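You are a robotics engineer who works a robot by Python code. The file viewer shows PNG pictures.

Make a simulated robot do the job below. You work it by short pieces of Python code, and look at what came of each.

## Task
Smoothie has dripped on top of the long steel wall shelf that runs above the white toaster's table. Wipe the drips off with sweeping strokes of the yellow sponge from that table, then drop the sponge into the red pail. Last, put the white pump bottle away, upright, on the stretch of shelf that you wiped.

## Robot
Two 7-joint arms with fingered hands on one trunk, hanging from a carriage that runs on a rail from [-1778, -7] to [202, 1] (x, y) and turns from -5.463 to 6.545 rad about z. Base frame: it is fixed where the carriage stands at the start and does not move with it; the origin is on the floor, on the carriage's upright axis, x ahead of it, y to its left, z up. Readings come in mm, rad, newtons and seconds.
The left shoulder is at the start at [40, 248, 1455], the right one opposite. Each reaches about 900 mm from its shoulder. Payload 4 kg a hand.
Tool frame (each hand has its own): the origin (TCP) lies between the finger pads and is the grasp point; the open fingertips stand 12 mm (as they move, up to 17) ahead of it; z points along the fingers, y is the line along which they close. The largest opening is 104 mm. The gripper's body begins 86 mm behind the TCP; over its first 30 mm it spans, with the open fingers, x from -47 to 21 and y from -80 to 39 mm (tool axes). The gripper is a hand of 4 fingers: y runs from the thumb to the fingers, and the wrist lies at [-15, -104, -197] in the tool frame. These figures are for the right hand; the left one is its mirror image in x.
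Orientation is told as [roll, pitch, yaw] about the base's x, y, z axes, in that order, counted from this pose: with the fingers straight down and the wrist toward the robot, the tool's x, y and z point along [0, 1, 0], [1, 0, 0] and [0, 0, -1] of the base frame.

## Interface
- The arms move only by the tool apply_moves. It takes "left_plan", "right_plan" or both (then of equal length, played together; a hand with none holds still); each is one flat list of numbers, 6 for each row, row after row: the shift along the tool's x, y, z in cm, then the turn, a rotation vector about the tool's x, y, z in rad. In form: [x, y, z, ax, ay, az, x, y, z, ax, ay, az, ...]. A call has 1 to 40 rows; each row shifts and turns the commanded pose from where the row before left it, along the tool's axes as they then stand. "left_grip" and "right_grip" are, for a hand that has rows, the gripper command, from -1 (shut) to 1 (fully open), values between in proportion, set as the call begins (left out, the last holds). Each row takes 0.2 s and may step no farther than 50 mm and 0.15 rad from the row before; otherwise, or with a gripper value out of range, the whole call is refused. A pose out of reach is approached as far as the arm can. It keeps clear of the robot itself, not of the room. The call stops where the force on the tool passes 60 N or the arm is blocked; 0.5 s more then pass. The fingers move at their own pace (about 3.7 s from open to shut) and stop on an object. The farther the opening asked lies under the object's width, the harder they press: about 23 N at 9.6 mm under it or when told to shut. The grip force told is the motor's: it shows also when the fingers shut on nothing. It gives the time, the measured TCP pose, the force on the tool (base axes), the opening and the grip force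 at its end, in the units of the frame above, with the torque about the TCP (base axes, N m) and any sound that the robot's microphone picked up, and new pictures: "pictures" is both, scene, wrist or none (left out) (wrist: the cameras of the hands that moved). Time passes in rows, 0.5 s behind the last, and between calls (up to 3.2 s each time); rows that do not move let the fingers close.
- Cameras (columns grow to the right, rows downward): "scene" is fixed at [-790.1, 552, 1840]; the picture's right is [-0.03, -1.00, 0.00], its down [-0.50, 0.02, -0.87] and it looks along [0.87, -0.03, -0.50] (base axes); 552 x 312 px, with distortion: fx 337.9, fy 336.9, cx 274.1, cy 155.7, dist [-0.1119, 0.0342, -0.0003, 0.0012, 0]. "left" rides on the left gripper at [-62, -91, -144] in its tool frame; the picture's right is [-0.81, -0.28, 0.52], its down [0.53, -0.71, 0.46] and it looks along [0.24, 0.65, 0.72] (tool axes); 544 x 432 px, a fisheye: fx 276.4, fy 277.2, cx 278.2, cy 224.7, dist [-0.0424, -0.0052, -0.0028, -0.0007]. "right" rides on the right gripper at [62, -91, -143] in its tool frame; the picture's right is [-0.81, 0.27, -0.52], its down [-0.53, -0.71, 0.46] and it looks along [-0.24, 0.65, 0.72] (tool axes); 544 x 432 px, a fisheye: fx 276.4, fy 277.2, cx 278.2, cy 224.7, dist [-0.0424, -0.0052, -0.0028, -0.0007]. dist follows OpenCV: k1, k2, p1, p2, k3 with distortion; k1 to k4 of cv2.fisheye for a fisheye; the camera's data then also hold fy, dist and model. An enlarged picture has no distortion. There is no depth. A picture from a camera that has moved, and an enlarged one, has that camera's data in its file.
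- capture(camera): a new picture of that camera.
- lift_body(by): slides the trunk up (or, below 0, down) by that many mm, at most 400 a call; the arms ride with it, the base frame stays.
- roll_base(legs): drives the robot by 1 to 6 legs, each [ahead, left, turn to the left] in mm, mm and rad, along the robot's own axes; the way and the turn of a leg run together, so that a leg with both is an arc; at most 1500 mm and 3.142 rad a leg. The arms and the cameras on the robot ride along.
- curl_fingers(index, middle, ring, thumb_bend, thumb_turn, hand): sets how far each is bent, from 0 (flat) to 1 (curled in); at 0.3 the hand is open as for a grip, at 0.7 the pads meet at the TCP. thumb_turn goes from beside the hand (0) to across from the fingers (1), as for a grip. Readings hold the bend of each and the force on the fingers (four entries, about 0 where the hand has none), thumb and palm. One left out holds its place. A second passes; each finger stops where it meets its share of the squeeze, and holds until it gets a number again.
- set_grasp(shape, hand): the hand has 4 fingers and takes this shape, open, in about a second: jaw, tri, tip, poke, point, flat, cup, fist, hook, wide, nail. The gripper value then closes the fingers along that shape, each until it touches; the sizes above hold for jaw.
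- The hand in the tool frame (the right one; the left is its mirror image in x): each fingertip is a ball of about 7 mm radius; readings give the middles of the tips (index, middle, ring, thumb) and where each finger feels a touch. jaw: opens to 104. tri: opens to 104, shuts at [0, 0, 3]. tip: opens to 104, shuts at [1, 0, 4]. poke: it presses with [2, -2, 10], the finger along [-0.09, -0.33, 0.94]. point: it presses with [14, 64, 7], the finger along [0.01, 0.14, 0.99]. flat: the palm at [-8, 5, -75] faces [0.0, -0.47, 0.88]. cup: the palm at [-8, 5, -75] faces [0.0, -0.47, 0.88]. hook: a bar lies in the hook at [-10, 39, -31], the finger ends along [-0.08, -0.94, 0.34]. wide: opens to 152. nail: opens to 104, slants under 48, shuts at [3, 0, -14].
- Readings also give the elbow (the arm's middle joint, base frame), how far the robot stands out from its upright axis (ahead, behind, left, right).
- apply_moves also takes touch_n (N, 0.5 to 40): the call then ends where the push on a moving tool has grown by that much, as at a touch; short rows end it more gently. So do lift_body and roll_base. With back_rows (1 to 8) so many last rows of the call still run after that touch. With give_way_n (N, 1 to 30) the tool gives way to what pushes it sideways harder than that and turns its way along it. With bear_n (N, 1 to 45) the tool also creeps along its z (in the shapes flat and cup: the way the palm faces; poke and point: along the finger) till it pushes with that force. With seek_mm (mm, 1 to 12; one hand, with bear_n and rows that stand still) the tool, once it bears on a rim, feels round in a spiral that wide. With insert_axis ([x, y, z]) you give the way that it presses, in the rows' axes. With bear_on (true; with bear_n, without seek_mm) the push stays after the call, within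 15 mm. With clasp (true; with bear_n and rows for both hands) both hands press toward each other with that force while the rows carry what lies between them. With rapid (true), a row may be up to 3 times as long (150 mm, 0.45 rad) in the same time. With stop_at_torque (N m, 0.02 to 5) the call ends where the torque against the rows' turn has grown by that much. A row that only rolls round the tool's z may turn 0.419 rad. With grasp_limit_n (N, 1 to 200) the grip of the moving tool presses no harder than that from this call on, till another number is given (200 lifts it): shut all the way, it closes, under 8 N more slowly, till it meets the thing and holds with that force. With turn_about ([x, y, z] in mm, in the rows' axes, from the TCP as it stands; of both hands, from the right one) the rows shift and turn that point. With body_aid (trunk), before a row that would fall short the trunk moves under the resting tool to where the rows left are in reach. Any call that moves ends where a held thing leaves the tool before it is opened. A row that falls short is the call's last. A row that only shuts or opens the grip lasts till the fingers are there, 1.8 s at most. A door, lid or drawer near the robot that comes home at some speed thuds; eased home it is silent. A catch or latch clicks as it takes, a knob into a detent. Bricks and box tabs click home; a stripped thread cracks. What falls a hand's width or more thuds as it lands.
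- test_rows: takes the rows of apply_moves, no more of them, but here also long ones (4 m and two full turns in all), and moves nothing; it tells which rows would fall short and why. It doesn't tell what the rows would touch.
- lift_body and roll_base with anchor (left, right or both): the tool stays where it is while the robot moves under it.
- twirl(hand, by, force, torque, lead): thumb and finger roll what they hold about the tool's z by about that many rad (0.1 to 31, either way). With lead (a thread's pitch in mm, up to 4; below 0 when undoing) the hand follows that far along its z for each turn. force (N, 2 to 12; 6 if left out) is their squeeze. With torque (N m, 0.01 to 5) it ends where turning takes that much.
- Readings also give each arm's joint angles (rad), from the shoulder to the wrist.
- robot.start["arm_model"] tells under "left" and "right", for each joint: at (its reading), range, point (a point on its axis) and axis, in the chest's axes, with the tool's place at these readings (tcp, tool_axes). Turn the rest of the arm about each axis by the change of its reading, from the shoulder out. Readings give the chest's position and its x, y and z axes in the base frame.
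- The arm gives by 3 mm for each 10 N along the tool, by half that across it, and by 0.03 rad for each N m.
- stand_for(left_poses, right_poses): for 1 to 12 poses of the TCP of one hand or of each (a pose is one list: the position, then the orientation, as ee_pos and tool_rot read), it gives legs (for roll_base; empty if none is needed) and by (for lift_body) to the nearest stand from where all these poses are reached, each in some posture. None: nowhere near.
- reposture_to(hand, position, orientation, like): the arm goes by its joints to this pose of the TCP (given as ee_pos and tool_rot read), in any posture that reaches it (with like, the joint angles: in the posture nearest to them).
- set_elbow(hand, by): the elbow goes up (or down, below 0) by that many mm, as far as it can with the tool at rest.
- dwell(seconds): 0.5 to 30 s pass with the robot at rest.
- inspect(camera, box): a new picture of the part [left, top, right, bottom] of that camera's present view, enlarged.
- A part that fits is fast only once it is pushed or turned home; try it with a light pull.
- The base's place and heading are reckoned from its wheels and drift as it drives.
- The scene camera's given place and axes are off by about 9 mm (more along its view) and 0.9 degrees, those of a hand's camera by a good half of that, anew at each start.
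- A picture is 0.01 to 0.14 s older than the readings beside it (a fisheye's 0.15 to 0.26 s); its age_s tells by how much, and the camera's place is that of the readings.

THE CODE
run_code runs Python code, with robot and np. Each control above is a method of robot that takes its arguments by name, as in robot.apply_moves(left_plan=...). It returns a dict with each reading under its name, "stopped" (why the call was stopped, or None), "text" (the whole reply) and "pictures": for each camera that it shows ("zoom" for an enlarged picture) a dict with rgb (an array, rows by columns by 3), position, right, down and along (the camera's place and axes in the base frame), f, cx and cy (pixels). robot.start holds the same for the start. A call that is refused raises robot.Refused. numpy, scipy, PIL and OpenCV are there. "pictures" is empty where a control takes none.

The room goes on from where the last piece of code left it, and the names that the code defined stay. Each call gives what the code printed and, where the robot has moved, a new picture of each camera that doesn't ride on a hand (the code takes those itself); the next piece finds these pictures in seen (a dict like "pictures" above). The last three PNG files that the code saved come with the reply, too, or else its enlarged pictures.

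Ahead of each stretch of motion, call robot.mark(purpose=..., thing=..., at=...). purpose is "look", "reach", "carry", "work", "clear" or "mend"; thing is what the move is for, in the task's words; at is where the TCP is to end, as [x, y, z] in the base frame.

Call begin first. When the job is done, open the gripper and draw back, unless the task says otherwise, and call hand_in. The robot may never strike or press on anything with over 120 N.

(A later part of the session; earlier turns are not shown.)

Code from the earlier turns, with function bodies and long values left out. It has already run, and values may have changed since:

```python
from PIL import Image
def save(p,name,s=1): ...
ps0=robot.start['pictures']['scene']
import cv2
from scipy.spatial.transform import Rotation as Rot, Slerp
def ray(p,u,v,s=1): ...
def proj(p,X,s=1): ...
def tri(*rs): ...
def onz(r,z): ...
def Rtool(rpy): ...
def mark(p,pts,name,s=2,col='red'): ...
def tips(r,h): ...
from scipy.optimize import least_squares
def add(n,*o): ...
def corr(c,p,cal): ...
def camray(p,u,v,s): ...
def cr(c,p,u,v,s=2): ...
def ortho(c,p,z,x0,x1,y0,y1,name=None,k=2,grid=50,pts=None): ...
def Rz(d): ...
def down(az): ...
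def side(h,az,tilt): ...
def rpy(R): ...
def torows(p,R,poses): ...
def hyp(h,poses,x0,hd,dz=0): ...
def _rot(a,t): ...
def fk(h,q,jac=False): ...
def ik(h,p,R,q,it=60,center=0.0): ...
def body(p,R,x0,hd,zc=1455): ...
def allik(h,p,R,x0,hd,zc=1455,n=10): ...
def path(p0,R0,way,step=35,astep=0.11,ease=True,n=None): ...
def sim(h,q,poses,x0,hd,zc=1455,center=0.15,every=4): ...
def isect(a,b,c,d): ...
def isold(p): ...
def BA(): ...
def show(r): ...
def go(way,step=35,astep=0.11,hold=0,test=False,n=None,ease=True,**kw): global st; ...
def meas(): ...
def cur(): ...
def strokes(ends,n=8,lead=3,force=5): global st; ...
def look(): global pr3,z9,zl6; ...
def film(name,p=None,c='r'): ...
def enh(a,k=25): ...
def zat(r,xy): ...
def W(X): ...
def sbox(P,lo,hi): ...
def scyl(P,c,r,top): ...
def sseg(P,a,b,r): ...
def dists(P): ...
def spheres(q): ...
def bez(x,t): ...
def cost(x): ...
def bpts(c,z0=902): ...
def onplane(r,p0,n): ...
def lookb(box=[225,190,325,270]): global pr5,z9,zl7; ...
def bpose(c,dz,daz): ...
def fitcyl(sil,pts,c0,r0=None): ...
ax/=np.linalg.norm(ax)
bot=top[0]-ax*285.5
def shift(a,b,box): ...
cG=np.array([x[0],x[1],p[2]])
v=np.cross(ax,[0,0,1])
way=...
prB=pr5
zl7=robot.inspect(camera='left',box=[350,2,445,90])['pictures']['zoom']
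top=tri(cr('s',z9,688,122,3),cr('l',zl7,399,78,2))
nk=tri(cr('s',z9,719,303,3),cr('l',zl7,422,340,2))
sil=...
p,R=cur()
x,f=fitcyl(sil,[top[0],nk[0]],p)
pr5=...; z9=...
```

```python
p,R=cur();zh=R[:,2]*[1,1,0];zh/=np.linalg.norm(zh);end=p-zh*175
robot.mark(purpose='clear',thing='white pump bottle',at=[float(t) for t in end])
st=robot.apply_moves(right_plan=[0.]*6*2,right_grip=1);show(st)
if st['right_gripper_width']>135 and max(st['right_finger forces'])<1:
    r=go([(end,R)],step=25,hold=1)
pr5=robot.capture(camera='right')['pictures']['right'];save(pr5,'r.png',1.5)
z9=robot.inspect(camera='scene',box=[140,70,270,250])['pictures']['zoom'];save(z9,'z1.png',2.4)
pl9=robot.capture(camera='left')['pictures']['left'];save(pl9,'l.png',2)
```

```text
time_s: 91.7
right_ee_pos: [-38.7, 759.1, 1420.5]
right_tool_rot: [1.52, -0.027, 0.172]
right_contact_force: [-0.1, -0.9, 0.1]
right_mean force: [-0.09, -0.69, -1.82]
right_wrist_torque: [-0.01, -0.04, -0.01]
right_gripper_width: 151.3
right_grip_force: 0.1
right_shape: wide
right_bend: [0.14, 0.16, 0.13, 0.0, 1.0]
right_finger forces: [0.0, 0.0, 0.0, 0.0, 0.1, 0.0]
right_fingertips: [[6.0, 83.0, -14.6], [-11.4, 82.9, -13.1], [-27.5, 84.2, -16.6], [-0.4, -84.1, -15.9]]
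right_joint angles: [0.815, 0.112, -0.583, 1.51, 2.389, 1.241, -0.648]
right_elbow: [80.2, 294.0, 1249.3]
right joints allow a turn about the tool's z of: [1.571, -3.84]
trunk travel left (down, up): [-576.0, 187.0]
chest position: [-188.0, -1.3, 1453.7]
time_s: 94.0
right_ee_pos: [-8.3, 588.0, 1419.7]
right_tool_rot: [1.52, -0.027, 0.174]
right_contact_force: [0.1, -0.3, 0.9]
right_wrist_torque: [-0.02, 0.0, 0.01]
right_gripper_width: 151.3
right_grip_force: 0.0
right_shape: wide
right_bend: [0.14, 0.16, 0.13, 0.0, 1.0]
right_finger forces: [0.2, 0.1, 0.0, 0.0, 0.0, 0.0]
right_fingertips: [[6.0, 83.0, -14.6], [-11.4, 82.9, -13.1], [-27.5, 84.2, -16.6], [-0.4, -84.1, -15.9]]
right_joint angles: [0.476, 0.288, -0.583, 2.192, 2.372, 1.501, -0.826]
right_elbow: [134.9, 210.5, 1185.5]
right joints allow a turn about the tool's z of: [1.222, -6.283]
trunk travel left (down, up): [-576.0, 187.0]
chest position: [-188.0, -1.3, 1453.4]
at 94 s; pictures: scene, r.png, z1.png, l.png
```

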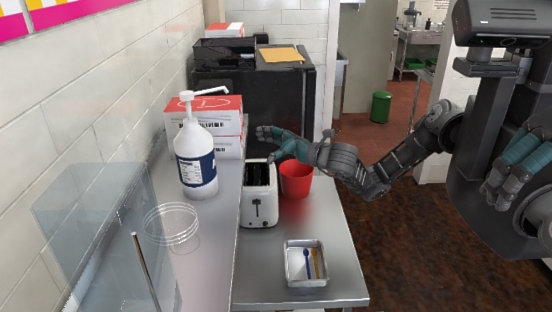

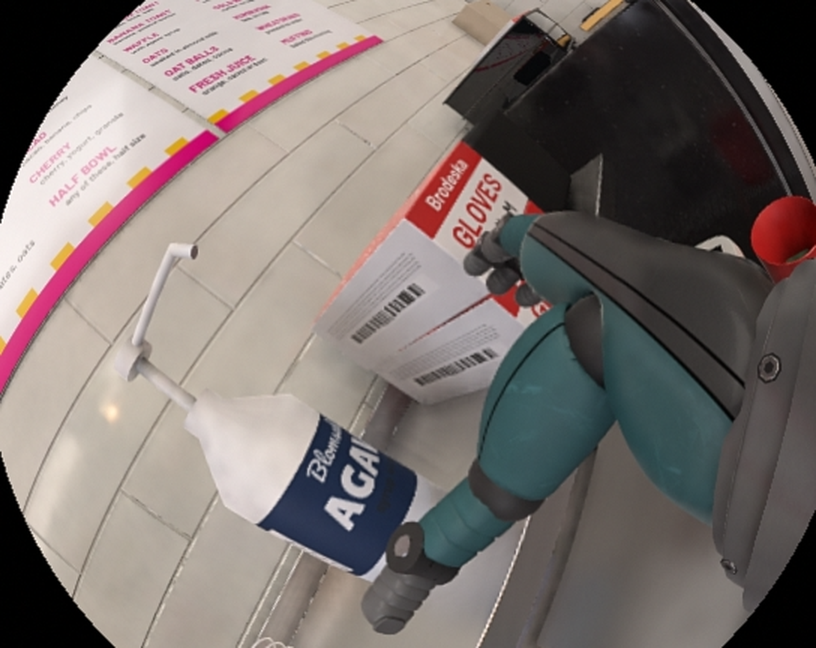

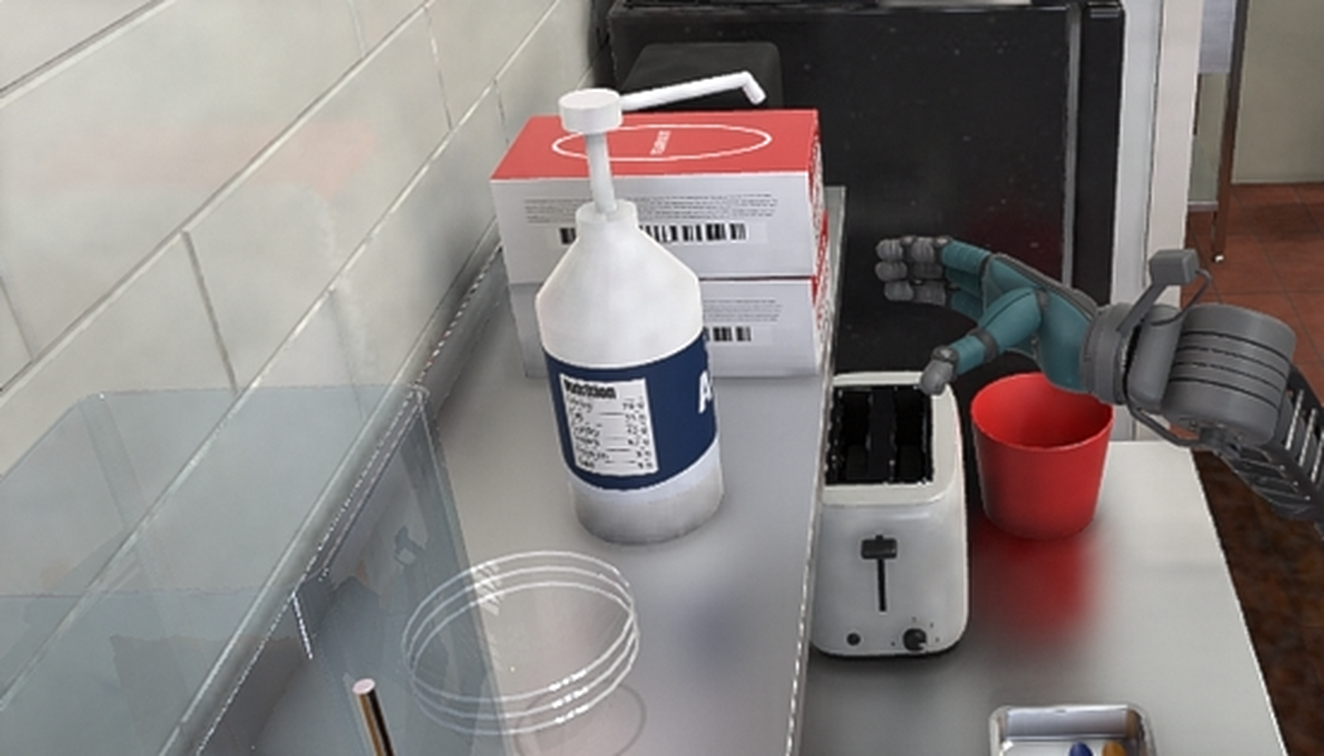

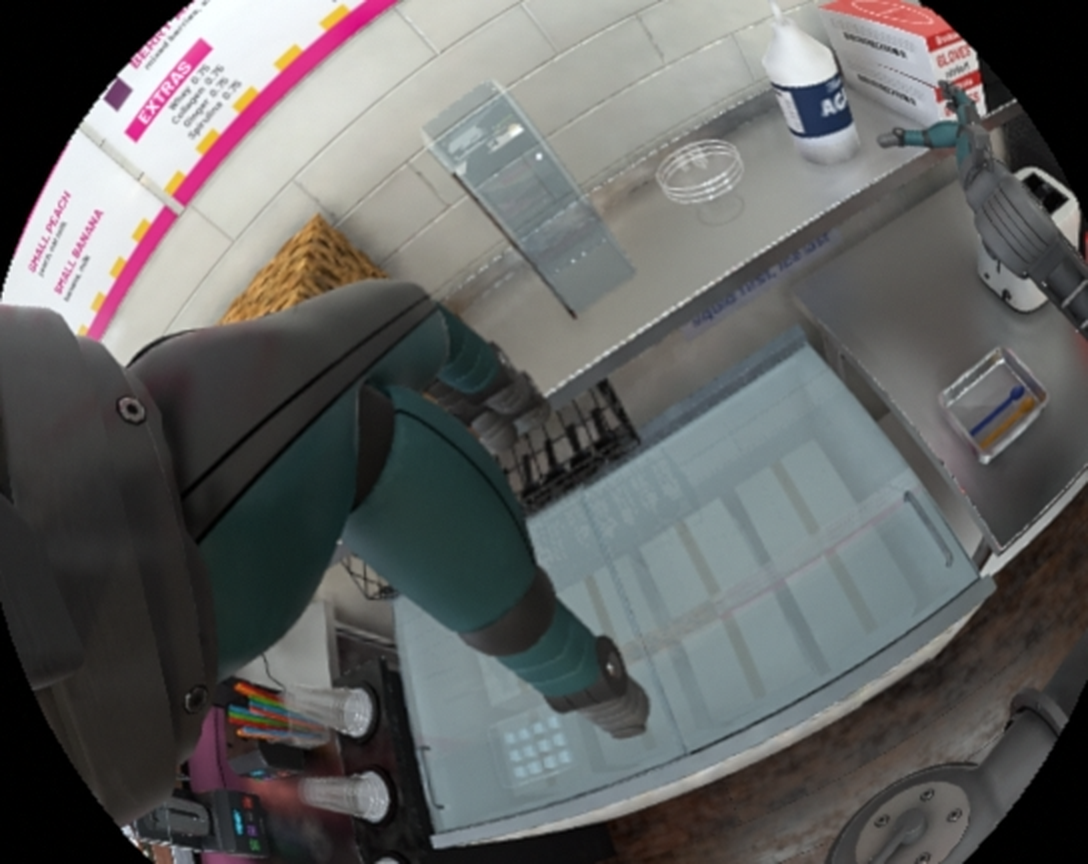

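```python
print('neck',tri(cr('s',z9,606,211,2.4),cr('r',pr5,195,407,1.5)),'head',tri(cr('s',z9,590,110,2.4),cr('r',pr5,132,360,1.5)))
pe=robot.capture(camera='scene')['pictures']['scene']
d=np.clip(np.abs(pe['rgb'].astype(int)-ps0['rgb'])*4,0,255).astype(np.uint8)
Image.fromarray(d).resize((1104,624)).save('d.png')
zp=robot.inspect(camera='right',box=[495,125,544,190])['pictures']['zoom'];save(zp,'p.png',1.5)
```

```text
neck (array([ -37.9,  753.7, 1514.2]), [2.0, 2.0]) head (array([ -39.7,  753.8, 1577.5]), [1.3, 1.3])
at 94 s; pictures: d.png, p.png
```

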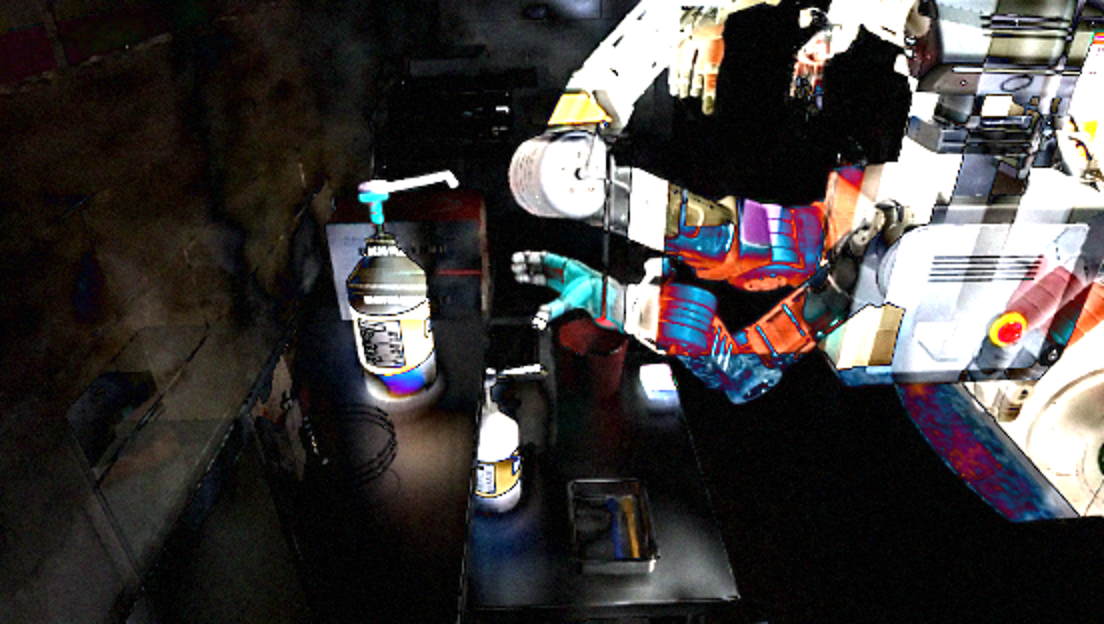

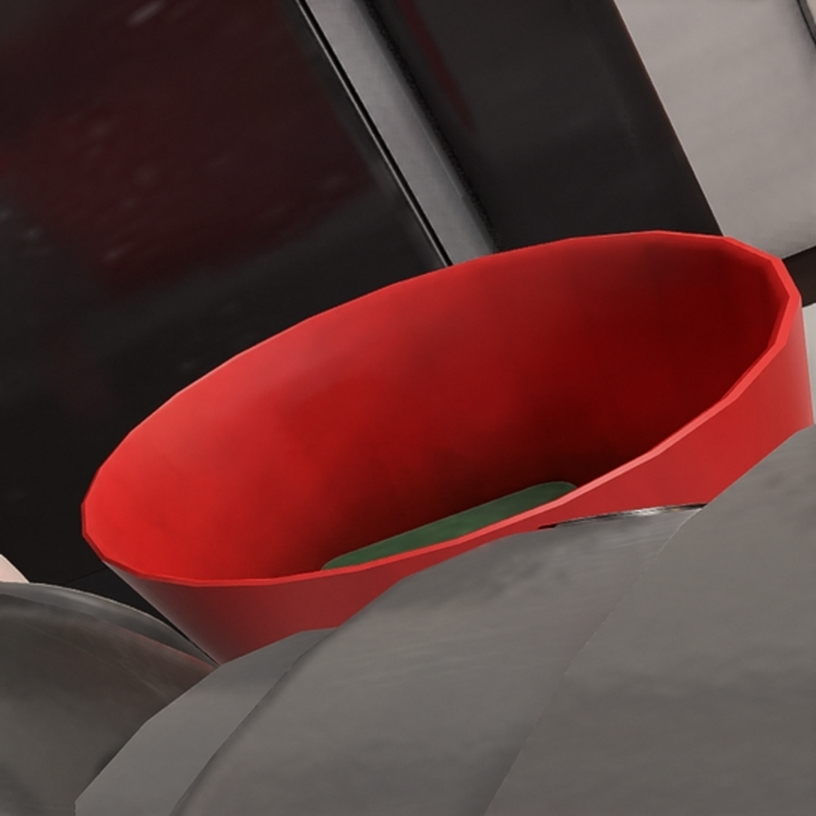

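Request:
hand_in()

```text
Handed in.
```

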